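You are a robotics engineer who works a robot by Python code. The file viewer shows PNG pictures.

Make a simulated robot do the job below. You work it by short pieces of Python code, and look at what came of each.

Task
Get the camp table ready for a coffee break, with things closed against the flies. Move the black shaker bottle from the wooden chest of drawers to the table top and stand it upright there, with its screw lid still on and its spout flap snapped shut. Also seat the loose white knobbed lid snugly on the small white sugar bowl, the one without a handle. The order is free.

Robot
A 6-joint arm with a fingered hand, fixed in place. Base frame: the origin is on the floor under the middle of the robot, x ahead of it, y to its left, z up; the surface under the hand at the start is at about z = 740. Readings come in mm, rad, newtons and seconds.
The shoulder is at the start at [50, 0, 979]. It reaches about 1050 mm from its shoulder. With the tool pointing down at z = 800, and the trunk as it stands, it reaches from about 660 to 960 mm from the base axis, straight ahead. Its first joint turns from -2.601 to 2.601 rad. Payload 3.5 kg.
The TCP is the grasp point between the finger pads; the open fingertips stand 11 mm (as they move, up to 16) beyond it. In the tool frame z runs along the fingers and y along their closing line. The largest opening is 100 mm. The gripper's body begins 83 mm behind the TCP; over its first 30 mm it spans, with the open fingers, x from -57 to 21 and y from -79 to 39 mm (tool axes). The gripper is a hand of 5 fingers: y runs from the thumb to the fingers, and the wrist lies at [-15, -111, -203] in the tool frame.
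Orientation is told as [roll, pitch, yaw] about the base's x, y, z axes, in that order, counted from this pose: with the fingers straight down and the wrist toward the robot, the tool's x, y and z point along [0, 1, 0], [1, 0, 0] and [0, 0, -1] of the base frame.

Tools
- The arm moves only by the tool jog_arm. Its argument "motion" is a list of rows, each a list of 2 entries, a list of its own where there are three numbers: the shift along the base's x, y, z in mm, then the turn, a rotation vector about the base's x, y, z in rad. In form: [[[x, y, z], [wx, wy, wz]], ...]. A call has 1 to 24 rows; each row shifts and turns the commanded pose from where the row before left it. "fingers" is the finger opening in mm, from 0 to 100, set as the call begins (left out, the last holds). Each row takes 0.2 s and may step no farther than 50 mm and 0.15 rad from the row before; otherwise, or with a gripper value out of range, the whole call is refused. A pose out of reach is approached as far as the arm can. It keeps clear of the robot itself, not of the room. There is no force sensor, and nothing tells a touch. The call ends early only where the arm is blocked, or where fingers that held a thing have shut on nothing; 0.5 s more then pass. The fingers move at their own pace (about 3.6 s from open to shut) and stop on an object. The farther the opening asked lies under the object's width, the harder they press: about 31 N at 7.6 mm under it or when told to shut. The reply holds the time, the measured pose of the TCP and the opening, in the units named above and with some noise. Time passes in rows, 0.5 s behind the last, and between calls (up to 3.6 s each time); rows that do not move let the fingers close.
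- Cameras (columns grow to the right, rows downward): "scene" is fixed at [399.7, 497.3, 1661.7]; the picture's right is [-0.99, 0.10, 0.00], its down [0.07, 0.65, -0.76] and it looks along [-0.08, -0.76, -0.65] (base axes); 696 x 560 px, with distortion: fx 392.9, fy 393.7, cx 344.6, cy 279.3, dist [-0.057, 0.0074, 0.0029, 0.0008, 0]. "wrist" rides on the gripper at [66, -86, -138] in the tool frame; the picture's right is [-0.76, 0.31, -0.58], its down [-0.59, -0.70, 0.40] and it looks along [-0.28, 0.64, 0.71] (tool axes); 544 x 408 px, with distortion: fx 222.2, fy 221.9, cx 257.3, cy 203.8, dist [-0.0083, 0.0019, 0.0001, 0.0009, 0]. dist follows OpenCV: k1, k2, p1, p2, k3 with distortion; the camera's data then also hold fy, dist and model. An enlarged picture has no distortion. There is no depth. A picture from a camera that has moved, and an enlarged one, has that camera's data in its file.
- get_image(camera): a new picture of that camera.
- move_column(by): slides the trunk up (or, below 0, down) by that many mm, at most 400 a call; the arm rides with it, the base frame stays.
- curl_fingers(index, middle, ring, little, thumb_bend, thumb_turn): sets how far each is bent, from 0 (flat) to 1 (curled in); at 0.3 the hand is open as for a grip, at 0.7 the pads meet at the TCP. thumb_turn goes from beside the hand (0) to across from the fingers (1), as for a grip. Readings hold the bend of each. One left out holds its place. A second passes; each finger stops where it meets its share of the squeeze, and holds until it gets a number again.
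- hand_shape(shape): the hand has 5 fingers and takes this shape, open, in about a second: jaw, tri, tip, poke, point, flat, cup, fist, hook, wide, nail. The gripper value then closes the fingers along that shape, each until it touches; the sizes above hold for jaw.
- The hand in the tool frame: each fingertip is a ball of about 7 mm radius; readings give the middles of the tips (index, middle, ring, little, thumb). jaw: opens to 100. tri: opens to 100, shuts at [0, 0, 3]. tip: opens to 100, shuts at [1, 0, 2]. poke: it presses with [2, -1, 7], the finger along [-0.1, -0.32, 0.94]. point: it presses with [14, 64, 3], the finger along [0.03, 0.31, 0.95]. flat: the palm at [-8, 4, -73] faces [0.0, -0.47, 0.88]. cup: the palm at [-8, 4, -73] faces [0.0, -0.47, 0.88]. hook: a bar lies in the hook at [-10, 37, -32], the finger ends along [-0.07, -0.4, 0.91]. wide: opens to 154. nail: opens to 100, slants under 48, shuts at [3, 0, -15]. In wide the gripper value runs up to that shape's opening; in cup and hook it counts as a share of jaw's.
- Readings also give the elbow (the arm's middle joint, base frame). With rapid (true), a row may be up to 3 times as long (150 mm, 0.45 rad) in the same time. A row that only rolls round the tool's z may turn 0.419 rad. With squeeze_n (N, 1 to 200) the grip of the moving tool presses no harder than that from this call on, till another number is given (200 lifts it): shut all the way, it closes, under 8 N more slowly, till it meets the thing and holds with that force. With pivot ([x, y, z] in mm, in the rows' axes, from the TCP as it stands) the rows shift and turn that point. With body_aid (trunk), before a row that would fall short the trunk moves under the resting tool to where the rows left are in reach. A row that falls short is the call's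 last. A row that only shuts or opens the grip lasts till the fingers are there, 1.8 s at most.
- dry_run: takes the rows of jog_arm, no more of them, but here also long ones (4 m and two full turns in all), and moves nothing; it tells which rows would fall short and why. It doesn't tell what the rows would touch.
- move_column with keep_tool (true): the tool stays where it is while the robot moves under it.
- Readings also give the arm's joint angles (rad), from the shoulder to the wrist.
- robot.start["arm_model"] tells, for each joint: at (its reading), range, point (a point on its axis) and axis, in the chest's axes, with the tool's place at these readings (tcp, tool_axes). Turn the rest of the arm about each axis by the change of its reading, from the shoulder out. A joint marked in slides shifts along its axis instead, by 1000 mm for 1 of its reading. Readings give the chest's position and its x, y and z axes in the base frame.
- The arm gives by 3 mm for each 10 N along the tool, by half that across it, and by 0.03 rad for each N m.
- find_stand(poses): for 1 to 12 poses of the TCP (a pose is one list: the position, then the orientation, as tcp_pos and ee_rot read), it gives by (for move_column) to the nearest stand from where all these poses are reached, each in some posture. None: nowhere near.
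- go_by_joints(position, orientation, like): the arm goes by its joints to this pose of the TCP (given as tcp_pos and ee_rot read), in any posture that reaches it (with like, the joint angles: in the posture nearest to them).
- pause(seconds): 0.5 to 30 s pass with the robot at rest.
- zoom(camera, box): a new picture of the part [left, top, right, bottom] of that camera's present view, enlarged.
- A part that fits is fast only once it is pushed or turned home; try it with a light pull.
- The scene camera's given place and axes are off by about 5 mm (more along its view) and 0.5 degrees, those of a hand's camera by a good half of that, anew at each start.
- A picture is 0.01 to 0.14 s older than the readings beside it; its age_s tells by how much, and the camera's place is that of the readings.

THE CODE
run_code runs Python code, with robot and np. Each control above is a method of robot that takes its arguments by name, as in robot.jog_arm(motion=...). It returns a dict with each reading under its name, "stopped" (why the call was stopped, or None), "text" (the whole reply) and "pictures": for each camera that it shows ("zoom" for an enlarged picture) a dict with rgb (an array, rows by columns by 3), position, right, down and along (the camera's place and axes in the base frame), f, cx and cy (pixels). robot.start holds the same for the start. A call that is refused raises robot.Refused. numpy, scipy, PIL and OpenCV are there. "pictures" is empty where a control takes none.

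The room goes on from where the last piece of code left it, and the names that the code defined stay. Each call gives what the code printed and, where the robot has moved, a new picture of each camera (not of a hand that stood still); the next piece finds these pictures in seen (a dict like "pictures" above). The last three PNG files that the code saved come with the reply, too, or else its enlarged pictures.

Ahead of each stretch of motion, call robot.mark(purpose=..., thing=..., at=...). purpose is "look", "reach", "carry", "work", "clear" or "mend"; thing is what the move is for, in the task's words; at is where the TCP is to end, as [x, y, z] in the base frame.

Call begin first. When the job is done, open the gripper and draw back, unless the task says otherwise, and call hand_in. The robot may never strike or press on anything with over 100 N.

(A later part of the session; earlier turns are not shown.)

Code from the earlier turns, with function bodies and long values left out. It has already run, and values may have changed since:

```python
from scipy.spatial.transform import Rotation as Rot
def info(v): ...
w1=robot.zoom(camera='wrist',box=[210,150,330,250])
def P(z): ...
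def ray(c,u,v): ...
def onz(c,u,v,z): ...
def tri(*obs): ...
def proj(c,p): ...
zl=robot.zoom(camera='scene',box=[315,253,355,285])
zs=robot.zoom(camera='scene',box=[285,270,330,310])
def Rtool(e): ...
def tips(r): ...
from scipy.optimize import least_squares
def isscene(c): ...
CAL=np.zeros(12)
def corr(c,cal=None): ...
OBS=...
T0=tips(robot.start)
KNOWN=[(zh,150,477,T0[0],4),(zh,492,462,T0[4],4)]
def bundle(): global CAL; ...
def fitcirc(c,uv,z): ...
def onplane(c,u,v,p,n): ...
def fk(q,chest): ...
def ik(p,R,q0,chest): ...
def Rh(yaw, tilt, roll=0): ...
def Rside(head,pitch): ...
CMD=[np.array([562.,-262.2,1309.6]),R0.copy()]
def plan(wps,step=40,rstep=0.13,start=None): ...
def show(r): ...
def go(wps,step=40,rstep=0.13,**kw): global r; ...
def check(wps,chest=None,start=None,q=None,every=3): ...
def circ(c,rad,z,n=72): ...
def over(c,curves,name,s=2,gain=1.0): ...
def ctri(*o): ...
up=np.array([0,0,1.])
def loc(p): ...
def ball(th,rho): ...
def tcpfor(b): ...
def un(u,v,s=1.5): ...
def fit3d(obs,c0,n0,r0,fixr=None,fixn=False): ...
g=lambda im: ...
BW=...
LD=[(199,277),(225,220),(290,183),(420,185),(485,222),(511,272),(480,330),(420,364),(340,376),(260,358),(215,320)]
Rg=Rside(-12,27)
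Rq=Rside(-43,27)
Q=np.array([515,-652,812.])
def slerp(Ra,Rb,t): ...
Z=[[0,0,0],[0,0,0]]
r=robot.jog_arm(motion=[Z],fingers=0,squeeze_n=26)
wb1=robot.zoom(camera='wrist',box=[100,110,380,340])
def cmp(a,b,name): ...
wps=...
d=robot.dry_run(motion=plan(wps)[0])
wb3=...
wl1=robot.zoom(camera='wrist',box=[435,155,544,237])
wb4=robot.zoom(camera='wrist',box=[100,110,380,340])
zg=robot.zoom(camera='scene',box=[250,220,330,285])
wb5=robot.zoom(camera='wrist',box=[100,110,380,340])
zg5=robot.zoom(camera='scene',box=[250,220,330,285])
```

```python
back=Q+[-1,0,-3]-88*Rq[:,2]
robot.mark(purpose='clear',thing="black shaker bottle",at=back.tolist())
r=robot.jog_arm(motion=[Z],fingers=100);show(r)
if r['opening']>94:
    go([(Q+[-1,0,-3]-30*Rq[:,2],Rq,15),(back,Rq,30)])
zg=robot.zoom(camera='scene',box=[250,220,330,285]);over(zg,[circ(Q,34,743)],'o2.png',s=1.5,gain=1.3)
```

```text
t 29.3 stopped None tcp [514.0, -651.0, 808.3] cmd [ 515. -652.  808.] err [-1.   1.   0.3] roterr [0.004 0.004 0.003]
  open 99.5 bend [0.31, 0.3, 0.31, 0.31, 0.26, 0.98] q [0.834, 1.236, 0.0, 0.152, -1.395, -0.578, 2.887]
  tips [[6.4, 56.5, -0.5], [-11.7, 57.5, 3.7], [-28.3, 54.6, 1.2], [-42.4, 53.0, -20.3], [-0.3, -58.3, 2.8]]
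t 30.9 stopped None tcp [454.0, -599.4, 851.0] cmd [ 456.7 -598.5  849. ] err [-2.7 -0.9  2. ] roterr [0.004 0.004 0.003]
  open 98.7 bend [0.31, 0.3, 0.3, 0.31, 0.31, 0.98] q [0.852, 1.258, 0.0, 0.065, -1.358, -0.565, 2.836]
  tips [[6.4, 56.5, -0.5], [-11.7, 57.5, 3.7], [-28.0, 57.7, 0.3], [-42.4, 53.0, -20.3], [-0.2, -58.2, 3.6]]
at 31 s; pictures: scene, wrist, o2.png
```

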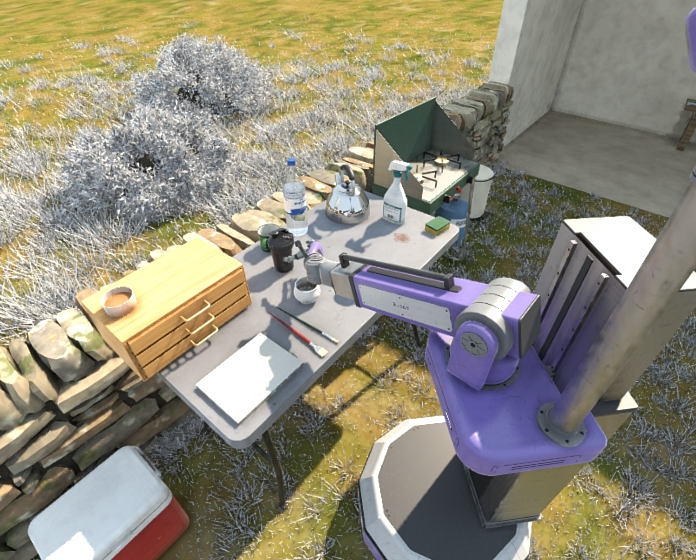

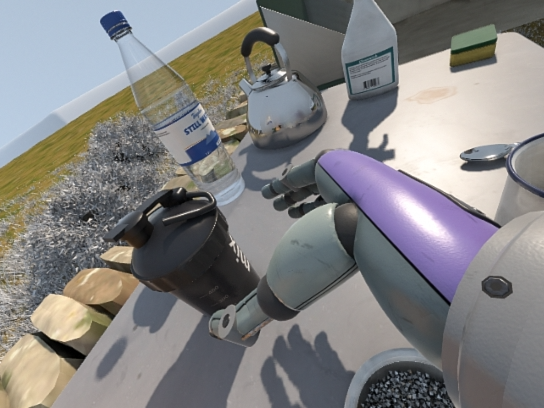

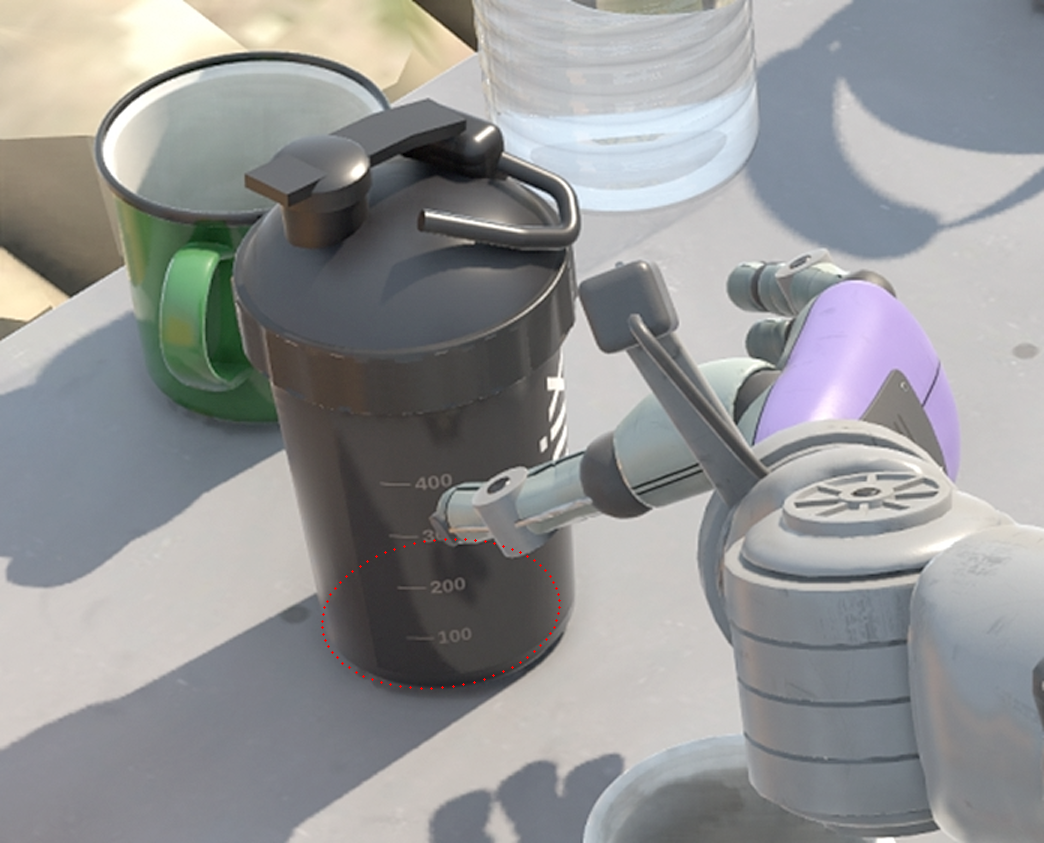

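```python
wbw=robot.zoom(camera='wrist',box=[335,326,445,408])
K=np.array([323.9,-610.7,774.6])
Rl=Rh(-8,0)
above=K+[0,0,42]
wps=[([420,-592,868],slerp(Rq,Rl,.2)),([375,-597,872],slerp(Rq,Rl,.52)),([340,-606,852],slerp(Rq,Rl,.82)),(above,Rl)]
check(wps+[(K,Rl),(K+[0,0,95],Rl),([431,-474,870],Rl),([431,-474,830],Rl)],every=2)
d=robot.dry_run(motion=plan(wps,rstep=.148)[0]);print(d['text'],len(plan(wps,rstep=.148)[0]))
```

```text
0 [ 447. -597.  854.] [ 0.886  1.255  0.     0.053 -1.398 -0.469  2.769] wrist [ 371. -393.  932.] 
2 [ 429. -594.  863.] [ 0.973  1.265  0.     0.031 -1.36  -0.254  2.508] wrist [ 325. -403.  944.] 
4 [ 412. -593.  869.] [ 1.067  1.285  0.     0.022 -0.29  -0.075  1.214] wrist [ 283. -422.  957.] 
6 [ 398. -594.  870.] [ 1.156  1.313  0.     0.026  0.974 -0.243 -0.274] wrist [ 248. -448.  969.] 
8 [ 382. -596.  871.] [ 1.23   1.351  0.     0.038  1.021 -0.467 -0.54 ] wrist [ 220. -476.  985.] 
10 [ 369. -598.  869.] [ 1.282  1.385  0.     0.057  0.98  -0.667 -0.71 ] wrist [ 201. -506.  999.] 
12 [ 358. -602.  862.] [ 1.313  1.412  0.     0.081  0.918 -0.839 -0.857] wrist [ 191. -535. 1010.] 
14 [ 346. -604.  855.] [ 1.329  1.438  0.     0.104  0.84  -0.991 -0.993] wrist [ 189. -562. 1021.] 
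16 [ 336. -607.  843.] [ 1.33   1.45   0.     0.127  0.759 -1.11  -1.127] wrist [ 194. -585. 1025.] 
18 [ 328. -610.  825.] [ 1.32   1.449  0.     0.147  0.674 -1.197 -1.257] wrist [ 205. -603. 1022.] 
20 [ 324. -611.  796.] [ 1.312  1.414  0.     0.159  0.635 -1.208 -1.342] wrist [ 212. -610.  999.] 
22 [ 324. -611.  806.] [ 1.312  1.431  0.     0.157  0.631 -1.221 -1.332] wrist [ 212. -610. 1009.] 
24 [ 324. -611.  870.] [ 1.312  1.53   0.     0.152  0.613 -1.302 -1.271] wrist [ 212. -610. 1073.] 
26 [ 367. -556.  870.] [ 1.219  1.528  0.     0.112  0.594 -1.247 -1.192] wrist [ 254. -555. 1073.] 
28 [ 410. -501.  870.] [ 1.113  1.525  0.     0.079  0.566 -1.187 -1.099] wrist [ 297. -501. 1073.] 
30 [ 431. -474.  830.] [ 1.055  1.451  0.     0.068  0.567 -1.094 -1.089] wrist [ 319. -473. 1033.] 
would fall short: row 6, 7, 8, 9 (row 6: the arm can't take that pose from this posture; short by 6.0 mm and 0.105 rad; another posture of the arm reaches the last pose; with body_aid the robot looks for a place from which the rows are in reach)
fingertips at the last pose, as now bent (base frame): [[379.0, -613.0, 818.0], [377.0, -631.0, 814.0], [376.0, -647.0, 818.0], [369.0, -661.0, 838.0], [265.0, -603.0, 815.0]] 18
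at 31 s; pictures: scene, wrist, 086_zoom.png
```

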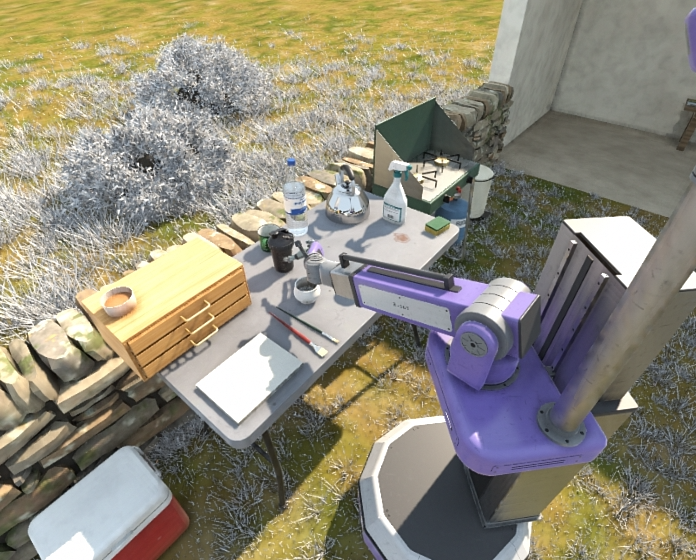

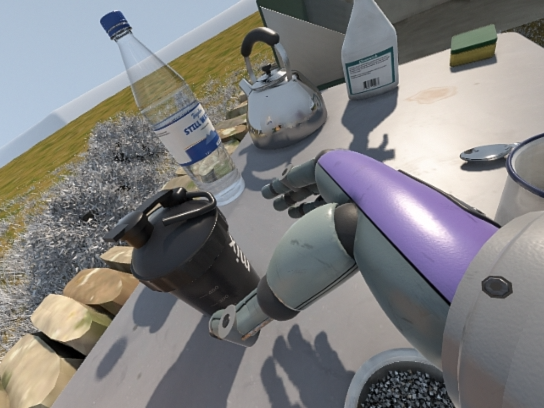

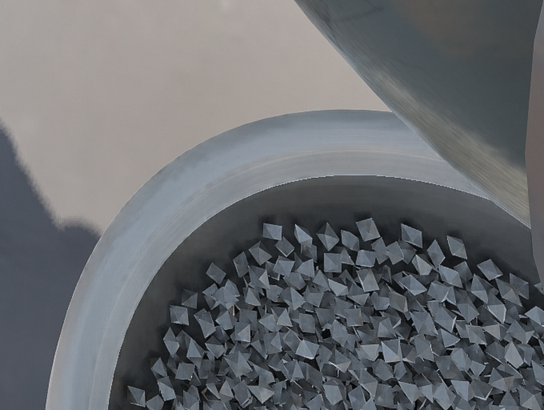

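```python
chest=np.array(r['chest position'])
qa=ik(CMD[0],CMD[1],r['joint angles'],chest);qb=ik(above,Rl,[1.32,1.45,0,.15,.65,-1.2,-1.3],chest)
def bez(P_,t):
    P_=[np.array(p,float) for p in P_]
    while len(P_)>1:P_=[a*(1-t)+b*t for a,b in zip(P_,P_[1:])]
    return P_[0]
N=21
wps=[(bez([CMD[0],[400,-590,880],[330,-610,880],above],i/N),Rot.from_matrix(fk(qa+(qb-qa)*i/N,chest)[1]).as_matrix()) for i in range(1,N)]+[(above,Rl)]
check(wps,every=3)
rows=plan(wps,rstep=.149)[0];print(len(rows),[round(np.linalg.norm(x[1]),3) for x in rows])
if len(rows)<=24: print(robot.dry_run(motion=rows)['text'])
```

```text
0 [ 448. -597.  853.] [ 0.844  1.288  0.     0.065 -1.248 -0.634  2.629] wrist [ 398. -391.  946.] 
3 [ 423. -596.  863.] [ 0.864  1.392  0.     0.069 -0.93  -0.813  1.998] wrist [ 401. -411. 1001.] 
6 [ 403. -597.  868.] [ 0.911  1.467  0.     0.083 -0.701 -0.943  1.505] wrist [ 394. -442. 1040.] 
9 [ 390. -599.  869.] [ 0.947  1.502  0.     0.095 -0.573 -1.012  1.221] wrist [ 385. -465. 1059.] 
12 [ 379. -600.  869.] [ 0.99   1.528  0.     0.107 -0.442 -1.067  0.939] wrist [ 372. -490. 1073.] 
15 [ 368. -602.  868.] [ 1.034  1.545  0.     0.12  -0.314 -1.117  0.661] wrist [ 357. -515. 1083.] 
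18 [ 358. -604.  864.] [ 1.08   1.552  0.     0.132 -0.182 -1.152  0.38 ] wrist [ 339. -539. 1086.] 
21 [ 348. -605.  860.] [ 1.124  1.551  0.     0.142 -0.049 -1.183  0.099] wrist [ 319. -561. 1086.] 
24 [ 341. -607.  854.] [ 1.168  1.542  0.     0.15   0.09  -1.201 -0.188] wrist [ 297. -579. 1080.] 
27 [ 334. -609.  846.] [ 1.21   1.526  0.     0.155  0.23  -1.218 -0.481] wrist [ 275. -593. 1070.] 
30 [ 329. -610.  837.] [ 1.249  1.503  0.     0.157  0.376 -1.224 -0.786] wrist [ 251. -603. 1055.] 
33 [ 325. -610.  825.] [ 1.288  1.472  0.     0.157  0.526 -1.232 -1.102] wrist [ 227. -609. 1036.] 
35 [ 324. -611.  817.] [ 1.312  1.447  0.     0.156  0.628 -1.234 -1.322] wrist [ 212. -610. 1020.] 
28 [np.float64(0.126), np.float64(0.126), np.float64(0.127), np.float64(0.127), np.float64(0.128), np.float64(0.129), np.float64(0.131), np.float64(0.132), np.float64(0.134), np.float64(0.136), np.float64(0.138), np.float64(0.141), np.float64(0.144), np.float64(0.147), np.float64(0.075), np.float64(0.075), np.float64(0.077), np.float64(0.077), np.float64(0.079), np.float64(0.079), np.float64(0.081), np.float64(0.081), np.float64(0.083), np.float64(0.083), np.float64(0.086), np.float64(0.086), np.float64(0.088), np.float64(0.088)]
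at 31 s; pictures: none, as the robot has not moved
```

```python
N=24
ts=[(i/N)*(1.1-0.1*i/N) for i in range(1,N)]
wps=[(bez([CMD[0],[400,-590,880],[330,-610,880],above],t),Rot.from_matrix(fk(qa+(qb-qa)*t,chest)[1]).as_matrix()) for t in ts]+[(above,Rl)]
rows=plan(wps,rstep=.149)[0];print(len(rows))
d=robot.dry_run(motion=rows);print(d['text'])
if 'every row is in reach' in d['text']:
    robot.mark(purpose='reach',thing="white knobbed lid",at=(K+[0,0,2]).tolist())
    r=robot.hand_shape(shape='tri');show(r)
    go(wps,rstep=.149,fingers=42)
    wl3=robot.zoom(camera='wrist',box=[140,170,320,305])
    zl3=robot.zoom(camera='scene',box=[305,230,365,282])
    cv=[circ(K,39.3,751),circ(K,9.75,K[2]),tips(r)]
    over(wl3,cv,'o1.png');over(zl3,cv,'o2.png',s=1.5)
```

```text
24
every row is in reach
fingertips at the last pose, as now bent (base frame): [[379.0, -613.0, 818.0], [377.0, -631.0, 814.0], [376.0, -647.0, 818.0], [369.0, -661.0, 838.0], [265.0, -603.0, 815.0]]
t 31.8 stopped None tcp [454.1, -599.3, 850.8] cmd [ 456.7 -598.5  849. ] err [-2.6 -0.8  1.8] roterr [0.004 0.004 0.003]
  open 98.7 bend [0.31, 0.3, 0.9, 0.91, 0.31, 0.98] q [0.852, 1.258, 0.0, 0.065, -1.358, -0.565, 2.838]
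  tips [[8.6, 56.2, 0.0], [-9.4, 57.6, 3.5], [-23.7, -14.9, -35.2], [-34.9, -13.9, -41.9], [-0.2, -58.2, 3.6]]
t 37.0 stopped None tcp [322.2, -611.3, 817.6] cmd [ 323.9 -610.7  816.6] err [-1.7 -0.6  1. ] roterr [-0.004 -0.    -0.004]
  open 43.0 bend [0.53, 0.53, 0.94, 0.96, 0.53, 1.0] q [1.314, 1.45, 0.0, 0.154, 0.628, -1.23, -1.321]
  tips [[9.2, 28.0, 4.0], [-9.0, 28.2, 3.6], [-23.8, -17.8, -40.8], [-32.8, -16.1, -49.6], [0.0, -27.3, 3.6]]
at 37 s; pictures: scene, wrist, o1.png, o2.png
```

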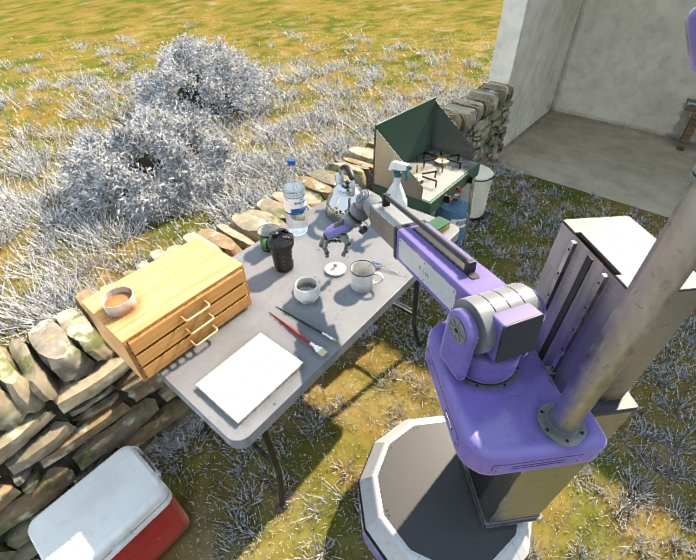

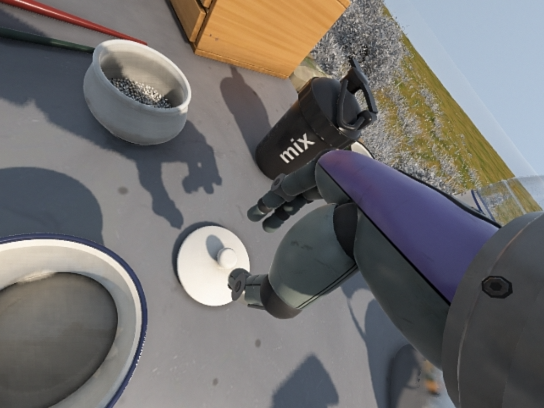

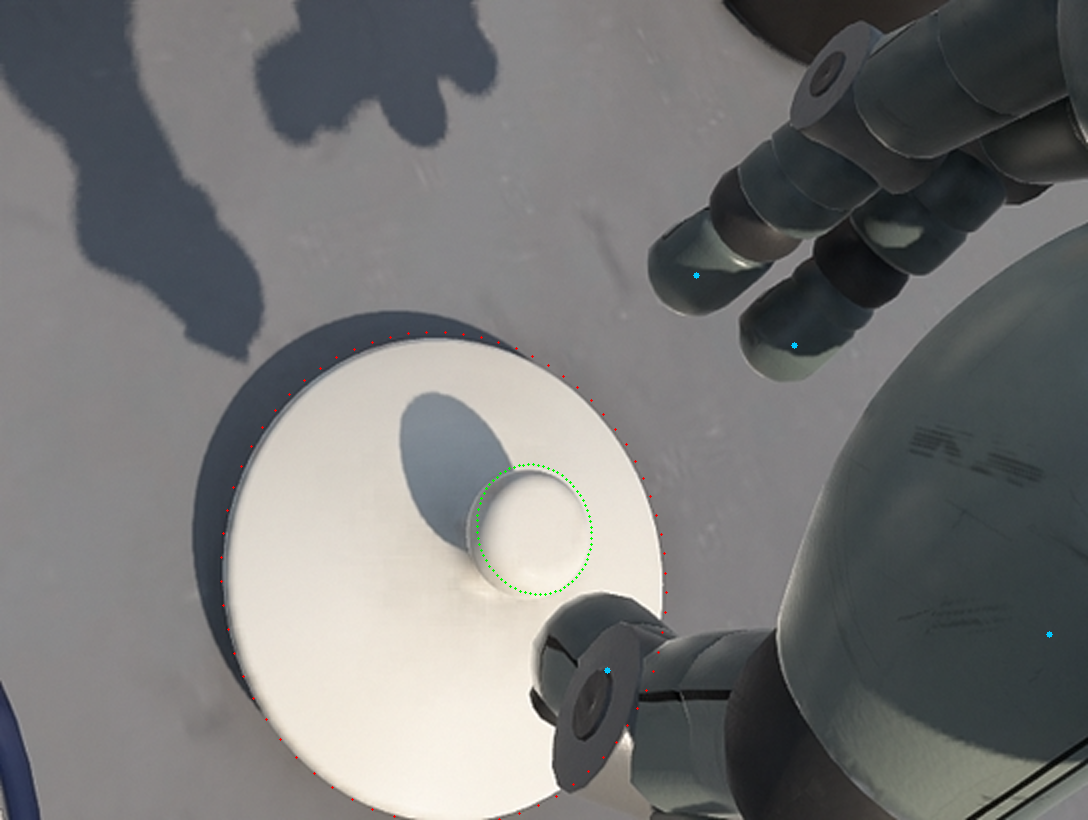

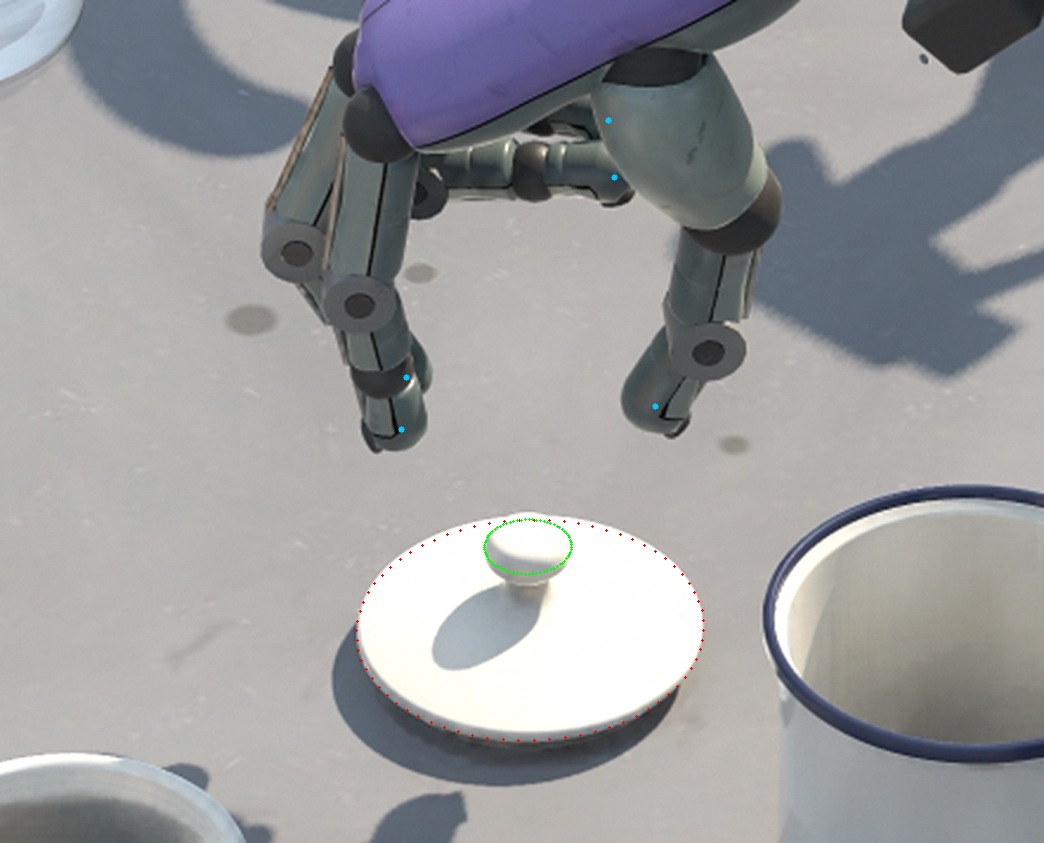

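```python
rL=r
wbo=robot.zoom(camera='wrist',box=[60,30,215,150]);over(wbo,[circ((431.1,-474.3),38.5,807.2)],'o1.png')
tl=tips(r)
KNOWN+= [(wl3,*un(692,268,2),tl[0],3),(wl3,*un(788,334,2),tl[1],3),(zl3,*un(399,423),tl[0],3),(zl3,*un(653,403),tl[4],3),(w1,262,176,T0[0],4),(w1,310,222,T0[1],4)]
OBS['knob']=[(zl,352.5,205),(wl1,*un(568,355,2)),(wl3,*un(530,534,2))]
CAL0=CAL.copy()
pts=bundle()
LW=[un(u,v,2) for u,v in [(223,580),(243,470),(310,382),(430,337),(530,360),(610,425),(655,520),(662,590),(260,710),(340,790)]]
print(fit3d([(zl,LD),(wl3,LW)],[324,-611,751],up,39,fixn=True))
print(fit3d([(zl,LD),(wl3,LW)],[324,-611,751],up,39))
print(ctri((zl,352.5,205),(wl3,*un(530,534,2))))
```

```text
cal [-0.009 -0.003  0.006 -3.351 -1.474 -6.12  -0.005 -0.005 -0.002  1.326  0.508  2.382] cost 11.7082913215632
pad1 [ 580.2 -325.9  752.7] [0.9 1.9 2. ]
pad2 [ 452.8 -199.1  752.6] [0.9 1.6 2. ]
pad3 [622.9 -28.9 752.6] [1.1 1.5 2. ]
pad4 [ 750.  -156.   752.7] [1.1 1.7 2. ]
stain [534.3 -82.1 738.4] [1.  1.5 2.2]
red [ 560.8 -424.9  738.8] [0.8 2.3 2.6]
green [ 538.5 -447.8  739.2] [0.8 2.4 2.7]
ch1 [ 901.2 -188.3  907.7] [1.1 1.5 1.5]
ch2 [1072.6 -358.9  907.6] [1.2 1.5 1.5]
h1 [ 782.5 -296.6  877.6] [1.1 1.6 1.7]
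h2 [ 725.9 -353.   877.5] [1.  1.7 1.7]
ch3 [ 791.1 -643.9  907.7] [0.7 1.9 1.5]
spout [ 907.1 -416.1 1064.1] [1.2 1.3 1.4]
loop [ 875.  -415.5 1063.3] [1.1 1.2 1.4]
cap [ 894.2 -468.1 1108.8] [1.5 1.7 1.6]
tipA [ 898.9 -479.1 1126.9] [1.7 1.9 1.7]
tipB [ 883.6 -475.4 1125.8] [1.7 2.  1.7]
knob [ 323.3 -611.5  772.8] [0.6 0.7 0.9]
(array([ 323.734, -612.546,  749.735]), array([0., 0., 1.]), np.float64(39.163709946878356), np.float64(0.4267992412850451))
(array([ 323.744, -612.106,  750.126]), array([-0.003,  0.021,  1.   ]), np.float64(38.756476763590555), np.float64(0.33418909249234796))
(array([ 323.5, -612.3,  772.1]), [0.1, 0.1])
at 37 s; pictures: o1.png
```

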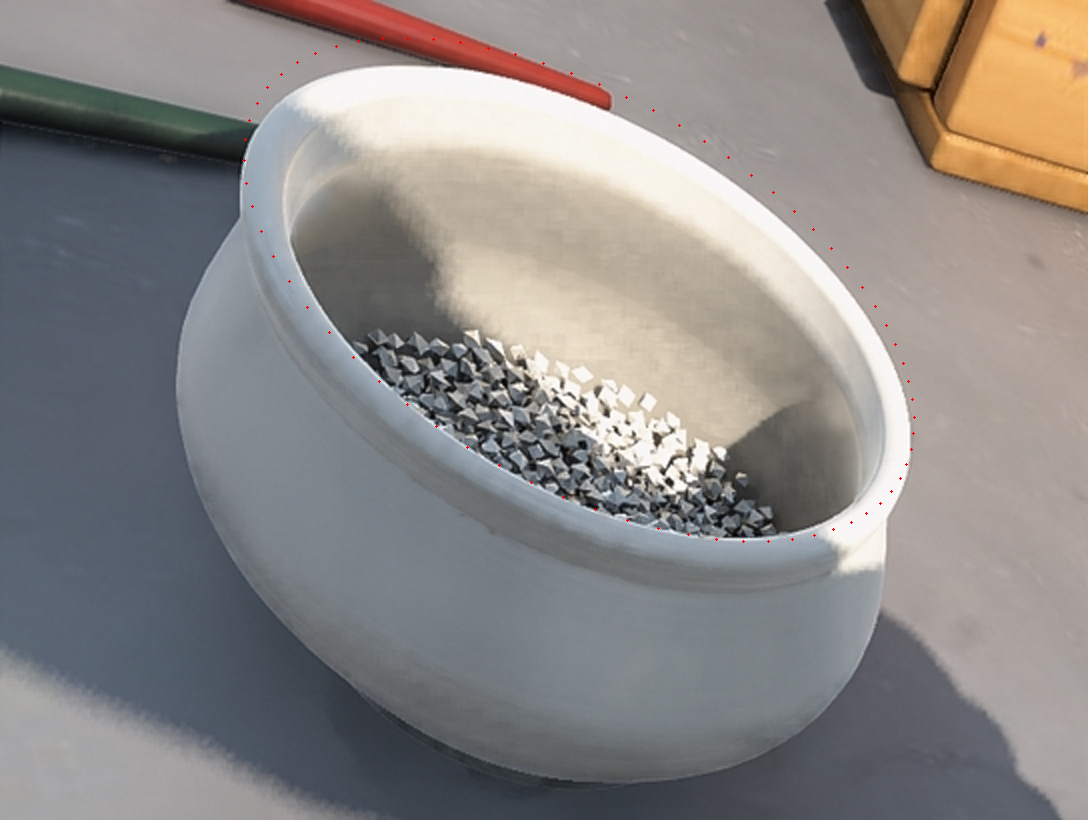

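```python
K=np.array([323.5,-612.2,772.4])
Kc=CMD[0]+[0,-0.7,-42.3]
robot.mark(purpose='reach',thing="white knobbed lid",at=Kc.tolist())
go([(Kc+[0,0,8],Rl,18),(Kc,Rl)],fingers=30)
wl4=robot.zoom(camera='wrist',box=[150,160,330,295])
zl4=robot.zoom(camera='scene',box=[310,245,360,287])
cv=[circ(K,39.2,750),circ(K,9.75,K[2]),tips(r)]
over(wl4,cv,'o1.png');over(zl4,cv,'o2.png',s=1.5);print(tips(r))
```

```text
t 38.1 stopped None tcp [322.0, -610.8, 775.4] cmd [ 323.9 -611.4  774.3] err [-1.9  0.6  1.1] roterr [-0.001 -0.001  0.002]
  open 29.0 bend [0.62, 0.61, 0.94, 0.97, 0.6, 1.0] q [1.316, 1.384, 0.0, 0.161, 0.646, -1.185, -1.368]
  tips [[7.6, 19.2, 3.3], [-9.3, 18.6, 2.1], [-23.4, -17.3, -42.6], [-33.1, -15.9, -50.3], [0.7, -14.7, 1.6]]
[[ 342.066 -605.917  772.112]
 [ 339.146 -622.573  773.328]
 [ 301.609 -631.55   818.006]
 [ 301.655 -641.341  825.717]
 [ 307.537 -608.086  773.785]]
at 38 s; pictures: scene, wrist, o1.png, o2.png
```

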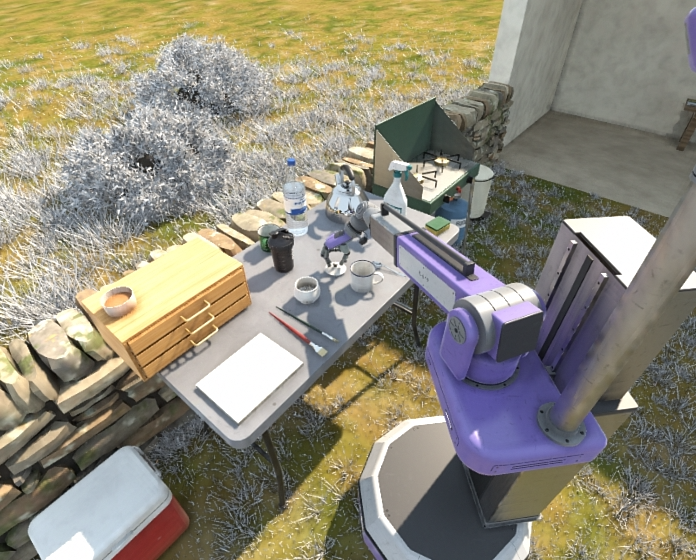

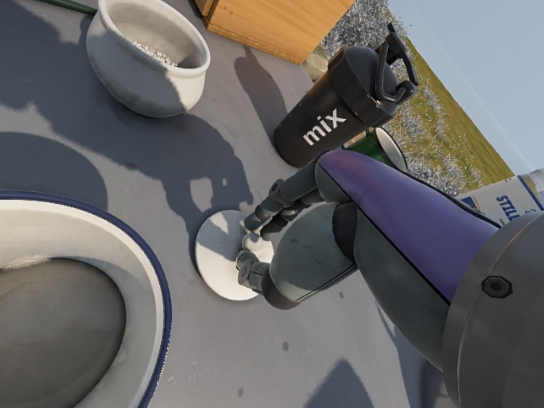

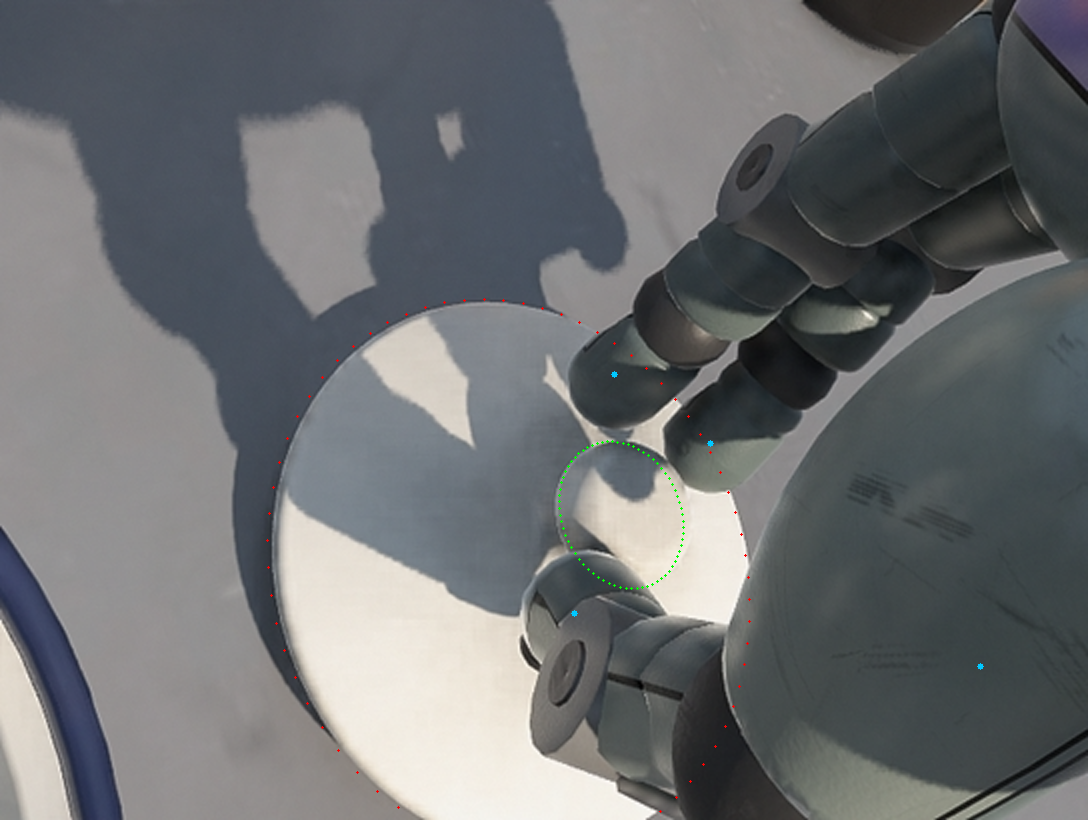

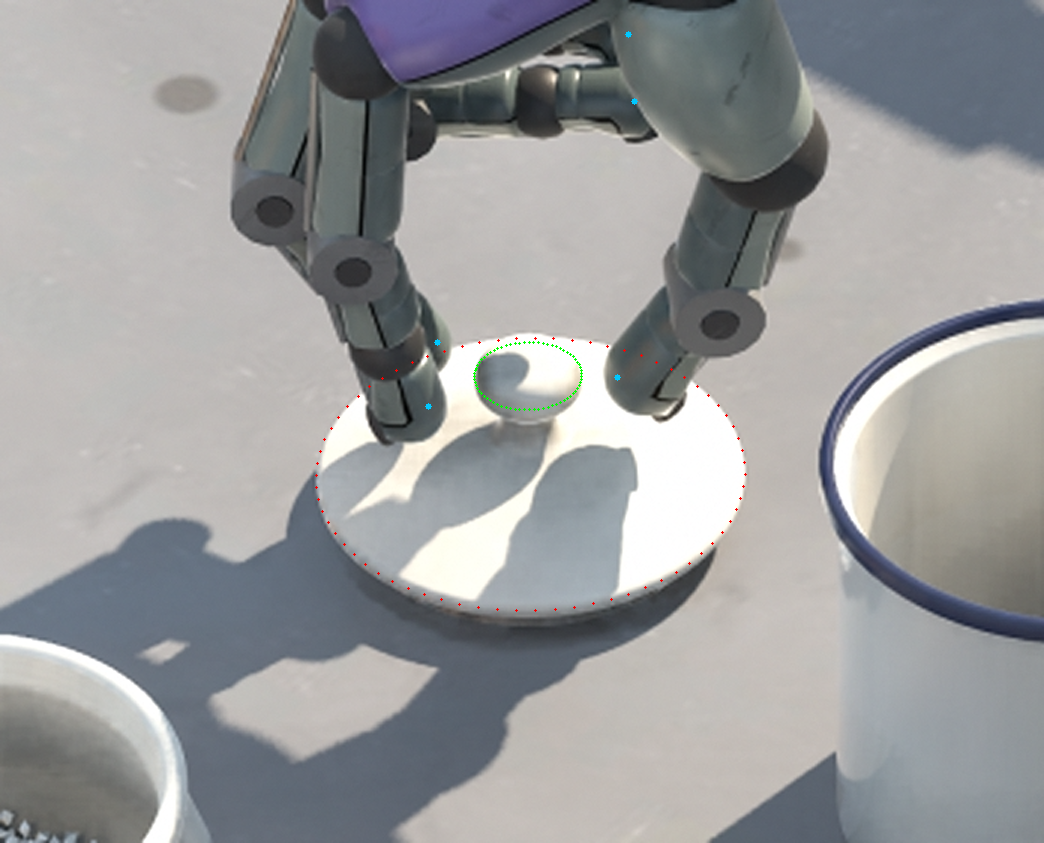

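```python
Kc=Kc+[0,-0.7,-2]
robot.mark(purpose='reach',thing="white knobbed lid",at=Kc.tolist())
go([(Kc,Rl)]*5,fingers=0,squeeze_n=14)
wl5=robot.zoom(camera='wrist',box=[160,190,320,310])
zl5=robot.zoom(camera='scene',box=[310,245,360,287])
cv=[circ(K,39.2,750),circ(K,9.75,K[2]),tips(r)]
over(wl5,cv,'o1.png');over(zl5,cv,'o2.png',s=1.5);print(tips(r));rG=r
```

```text
t 39.7 stopped None tcp [322.5, -612.1, 772.3] cmd [ 323.9 -612.1  772.3] err [-1.4  0.  -0. ] roterr [-0.001 -0.001  0.002]
  open 12.8 bend [0.65, 0.65, 0.97, 1.0, 0.65, 1.0] q [1.314, 1.381, 0.0, 0.162, 0.646, -1.182, -1.37]
  tips [[9.5, 13.2, 3.9], [-9.4, 12.5, 4.1], [-22.6, -17.9, -47.3], [-31.6, -17.1, -56.3], [0.0, -13.4, 1.7]]
[[ 336.885 -604.511  768.404]
 [ 333.592 -623.135  768.222]
 [ 301.621 -631.969  819.605]
 [ 301.168 -640.984  828.614]
 [ 309.229 -610.259  770.587]]
at 40 s; pictures: scene, wrist, o1.png, o2.png
```

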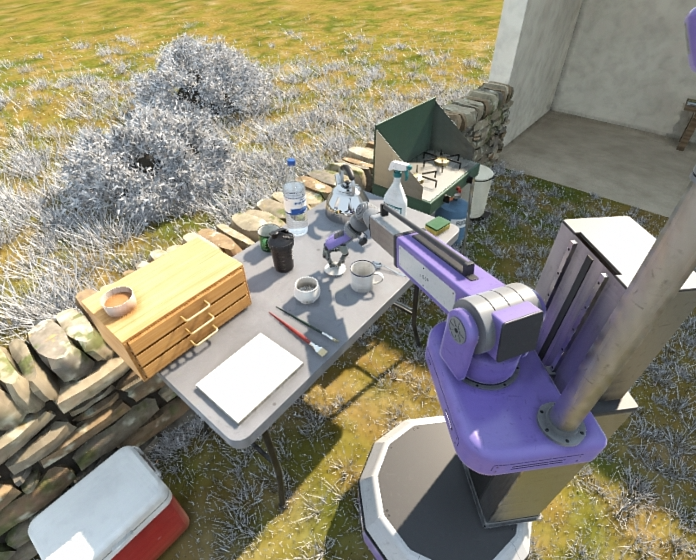

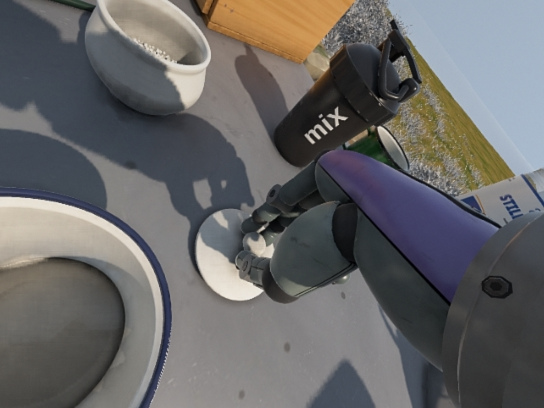

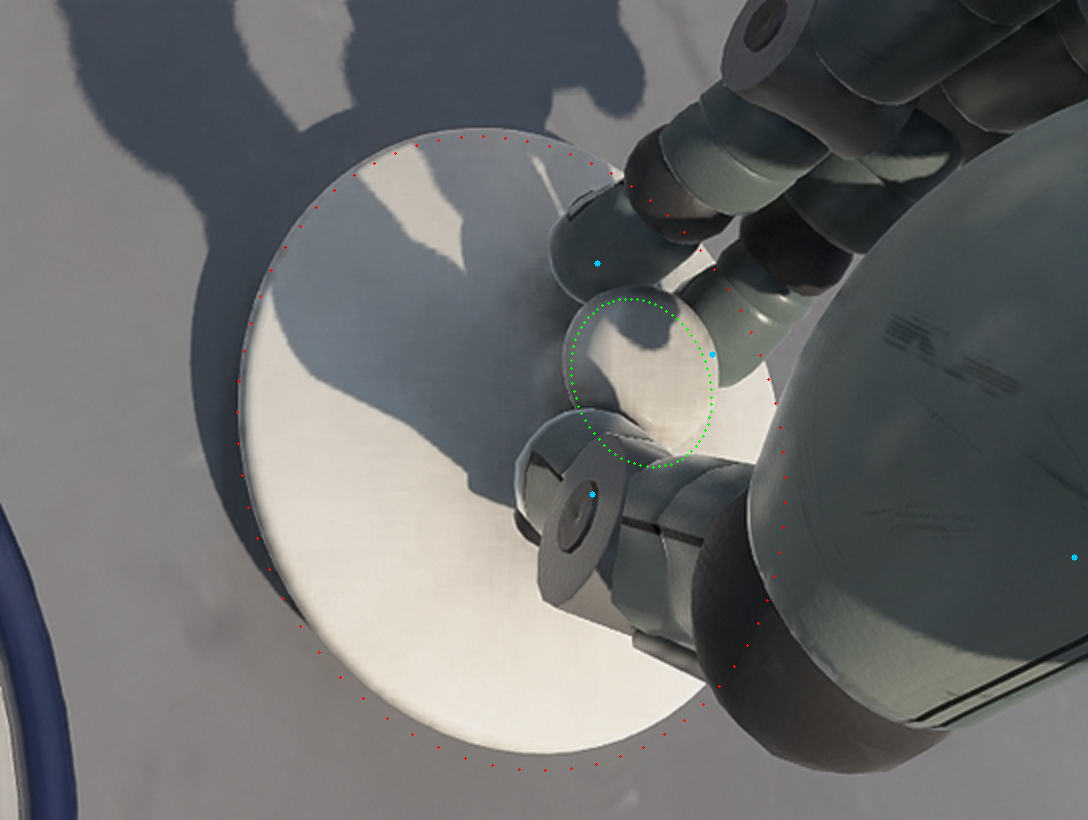

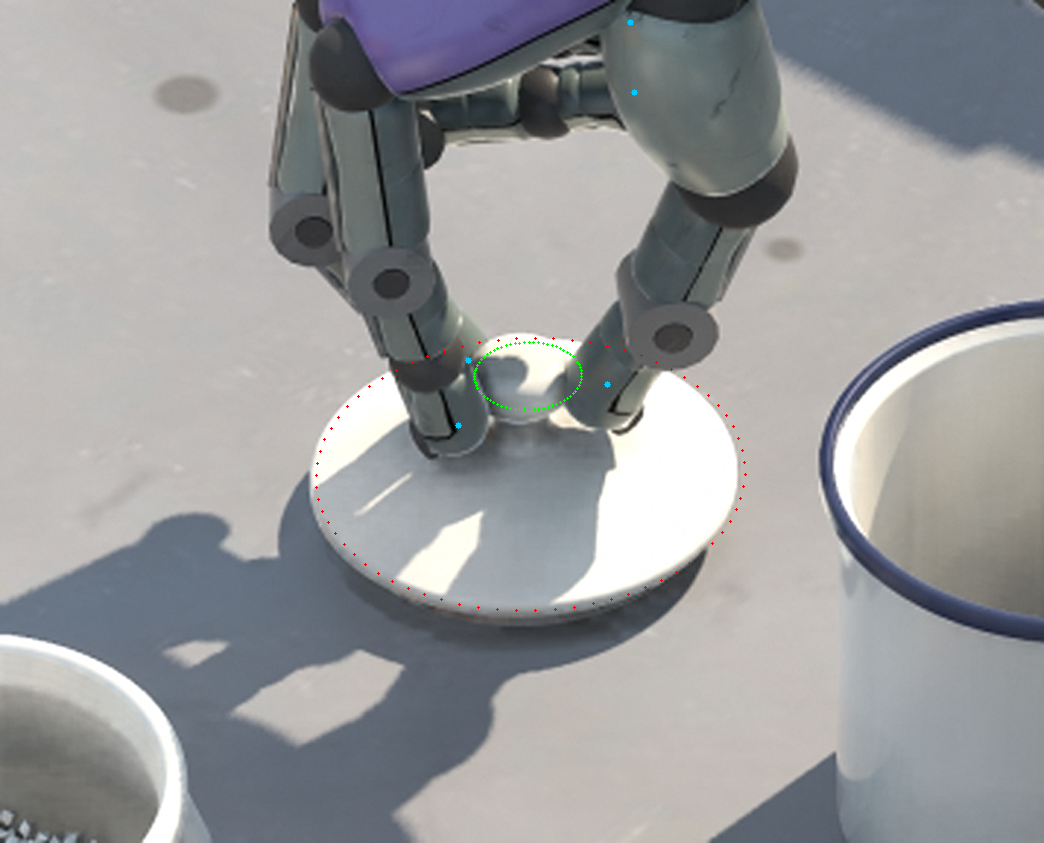

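```python
def raydist(o,d,c,n,R):
    a=np.cross(n,[0,1,0.]);a/=np.linalg.norm(a);b=np.cross(n,a);t=np.linspace(0,2*np.pi,1440,endpoint=False)
    X=c+R*(np.outer(np.cos(t),a)+np.outer(np.sin(t),b))-o
    dist=np.linalg.norm(X-np.outer(X@d,d),axis=1).min()
    p=o+d*((c-o)@n)/(d@n)
    return dist*np.sign(np.linalg.norm(p-c)-R)
def fittorus(obs,c0,R,m,free=(0,1,2,5,6)):
    rays=[(*ray(corr(c),u,v),sg) for c,uv,sg in obs for u,v in uv];x0=np.r_[c0,0,0,R,m].astype(float);free=list(free)
    def f(y):
        x=x0.copy();x[free]=y;n=np.array([x[3],x[4],1.]);n/=np.linalg.norm(n)
        return np.array([raydist(o,d,x[:3],n,x[5])-sg*x[6] for o,d,sg in rays])
    s=least_squares(f,x0[free],diff_step=None);x=x0.copy();x[free]=s.x
    return x.round(3),round(float(np.std(s.fun)),2)
U=lambda L,s=2:[un(u,v,s) for u,v in L]
bo=[(wbo,U([(241,190),(255,130),(300,88),(360,68),(420,65),(520,78),(620,115),(720,172),(810,248),(875,330),(908,410),(907,470)]),1),
    (wbo,U([(292,245),(315,300),(370,365),(440,428),(530,483),(630,522),(720,538),(800,531),(850,505)]),-1),
    (zs,BW[:7],1),(zs,[(191,240),(225,277),(280,298),(330,301),(390,290),(445,262),(478,225)],-1)]
bx,sd=fittorus(bo,[431,-476,804],36.5,2.5);print(bx,sd)
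print(fittorus(bo+[(wbw,[(104,232),(150,177),(220,134),(290,114),(350,110),(390,112)],1)],[431,-476,804],36.5,2.5))
lx,sd=fittorus([(zl,LD,1),(wl3,LW,1)],[323.6,-612.3,750],37.5,1.5,free=(0,1,2,5));print(lx,sd)
```

```text
[ 430.805 -476.476  802.757    0.       0.      36.971    2.078] 0.27
(array([ 430.783, -476.055,  803.513,    0.   ,    0.   ,   36.775,    1.58 ]), 0.53)
[ 323.649 -612.206  750.035    0.       0.      37.314    1.5  ] 0.27
at 40 s; pictures: none, as the robot has not moved
```

```python
BC=np.array([430.8,-476.4,802.8])
Hc=Kc+[106.1,135.7,73]
robot.mark(purpose='carry',thing="white knobbed lid",at=(Hc-[0,0,16.5]).tolist())
go([(Kc+[0,0,8],Rl),(Kc+[2,3,30],Rl),(Kc+[12,15,58],Rl),(Kc+[32,41,80],Rl),(Kc+[58,74,89],Rl),(Kc+[83,106,89],Rl),(Kc+[99,127,85],Rl),(Kc+[105,134.5,79],Rl),(Hc,Rl)],step=48)
wl6=robot.zoom(camera='wrist',box=[160,190,320,310])
zl6=robot.zoom(camera='scene',box=[280,262,332,306])
Lh=np.array([BC[0],BC[1],823.])
cv=[circ(Lh,38.9,823),circ(BC,39,802.8)]
over(wl6,cv,'o1.png');over(zl6,cv,'o2.png',s=1.5);cmp(wl5,wl6,'o3.png')
```

```text
t 41.9 stopped None tcp [427.4, -475.6, 846.7] cmd [ 430.  -476.4  845.3] err [-2.6  0.8  1.4] roterr [-0.001 -0.001  0.002]
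  open 11.2 bend [0.65, 0.65, 1.0, 1.0, 0.65, 1.0] q [1.061, 1.487, 0.0, 0.066, 0.56, -1.126, -1.079]
  tips [[8.9, 11.4, 3.1], [-9.4, 12.5, 4.1], [-23.4, -19.3, -54.9], [-32.0, -17.5, -64.1], [0.0, -13.4, 1.7]]
at 42 s; pictures: scene, wrist, o1.png, o2.png, o3.png
```

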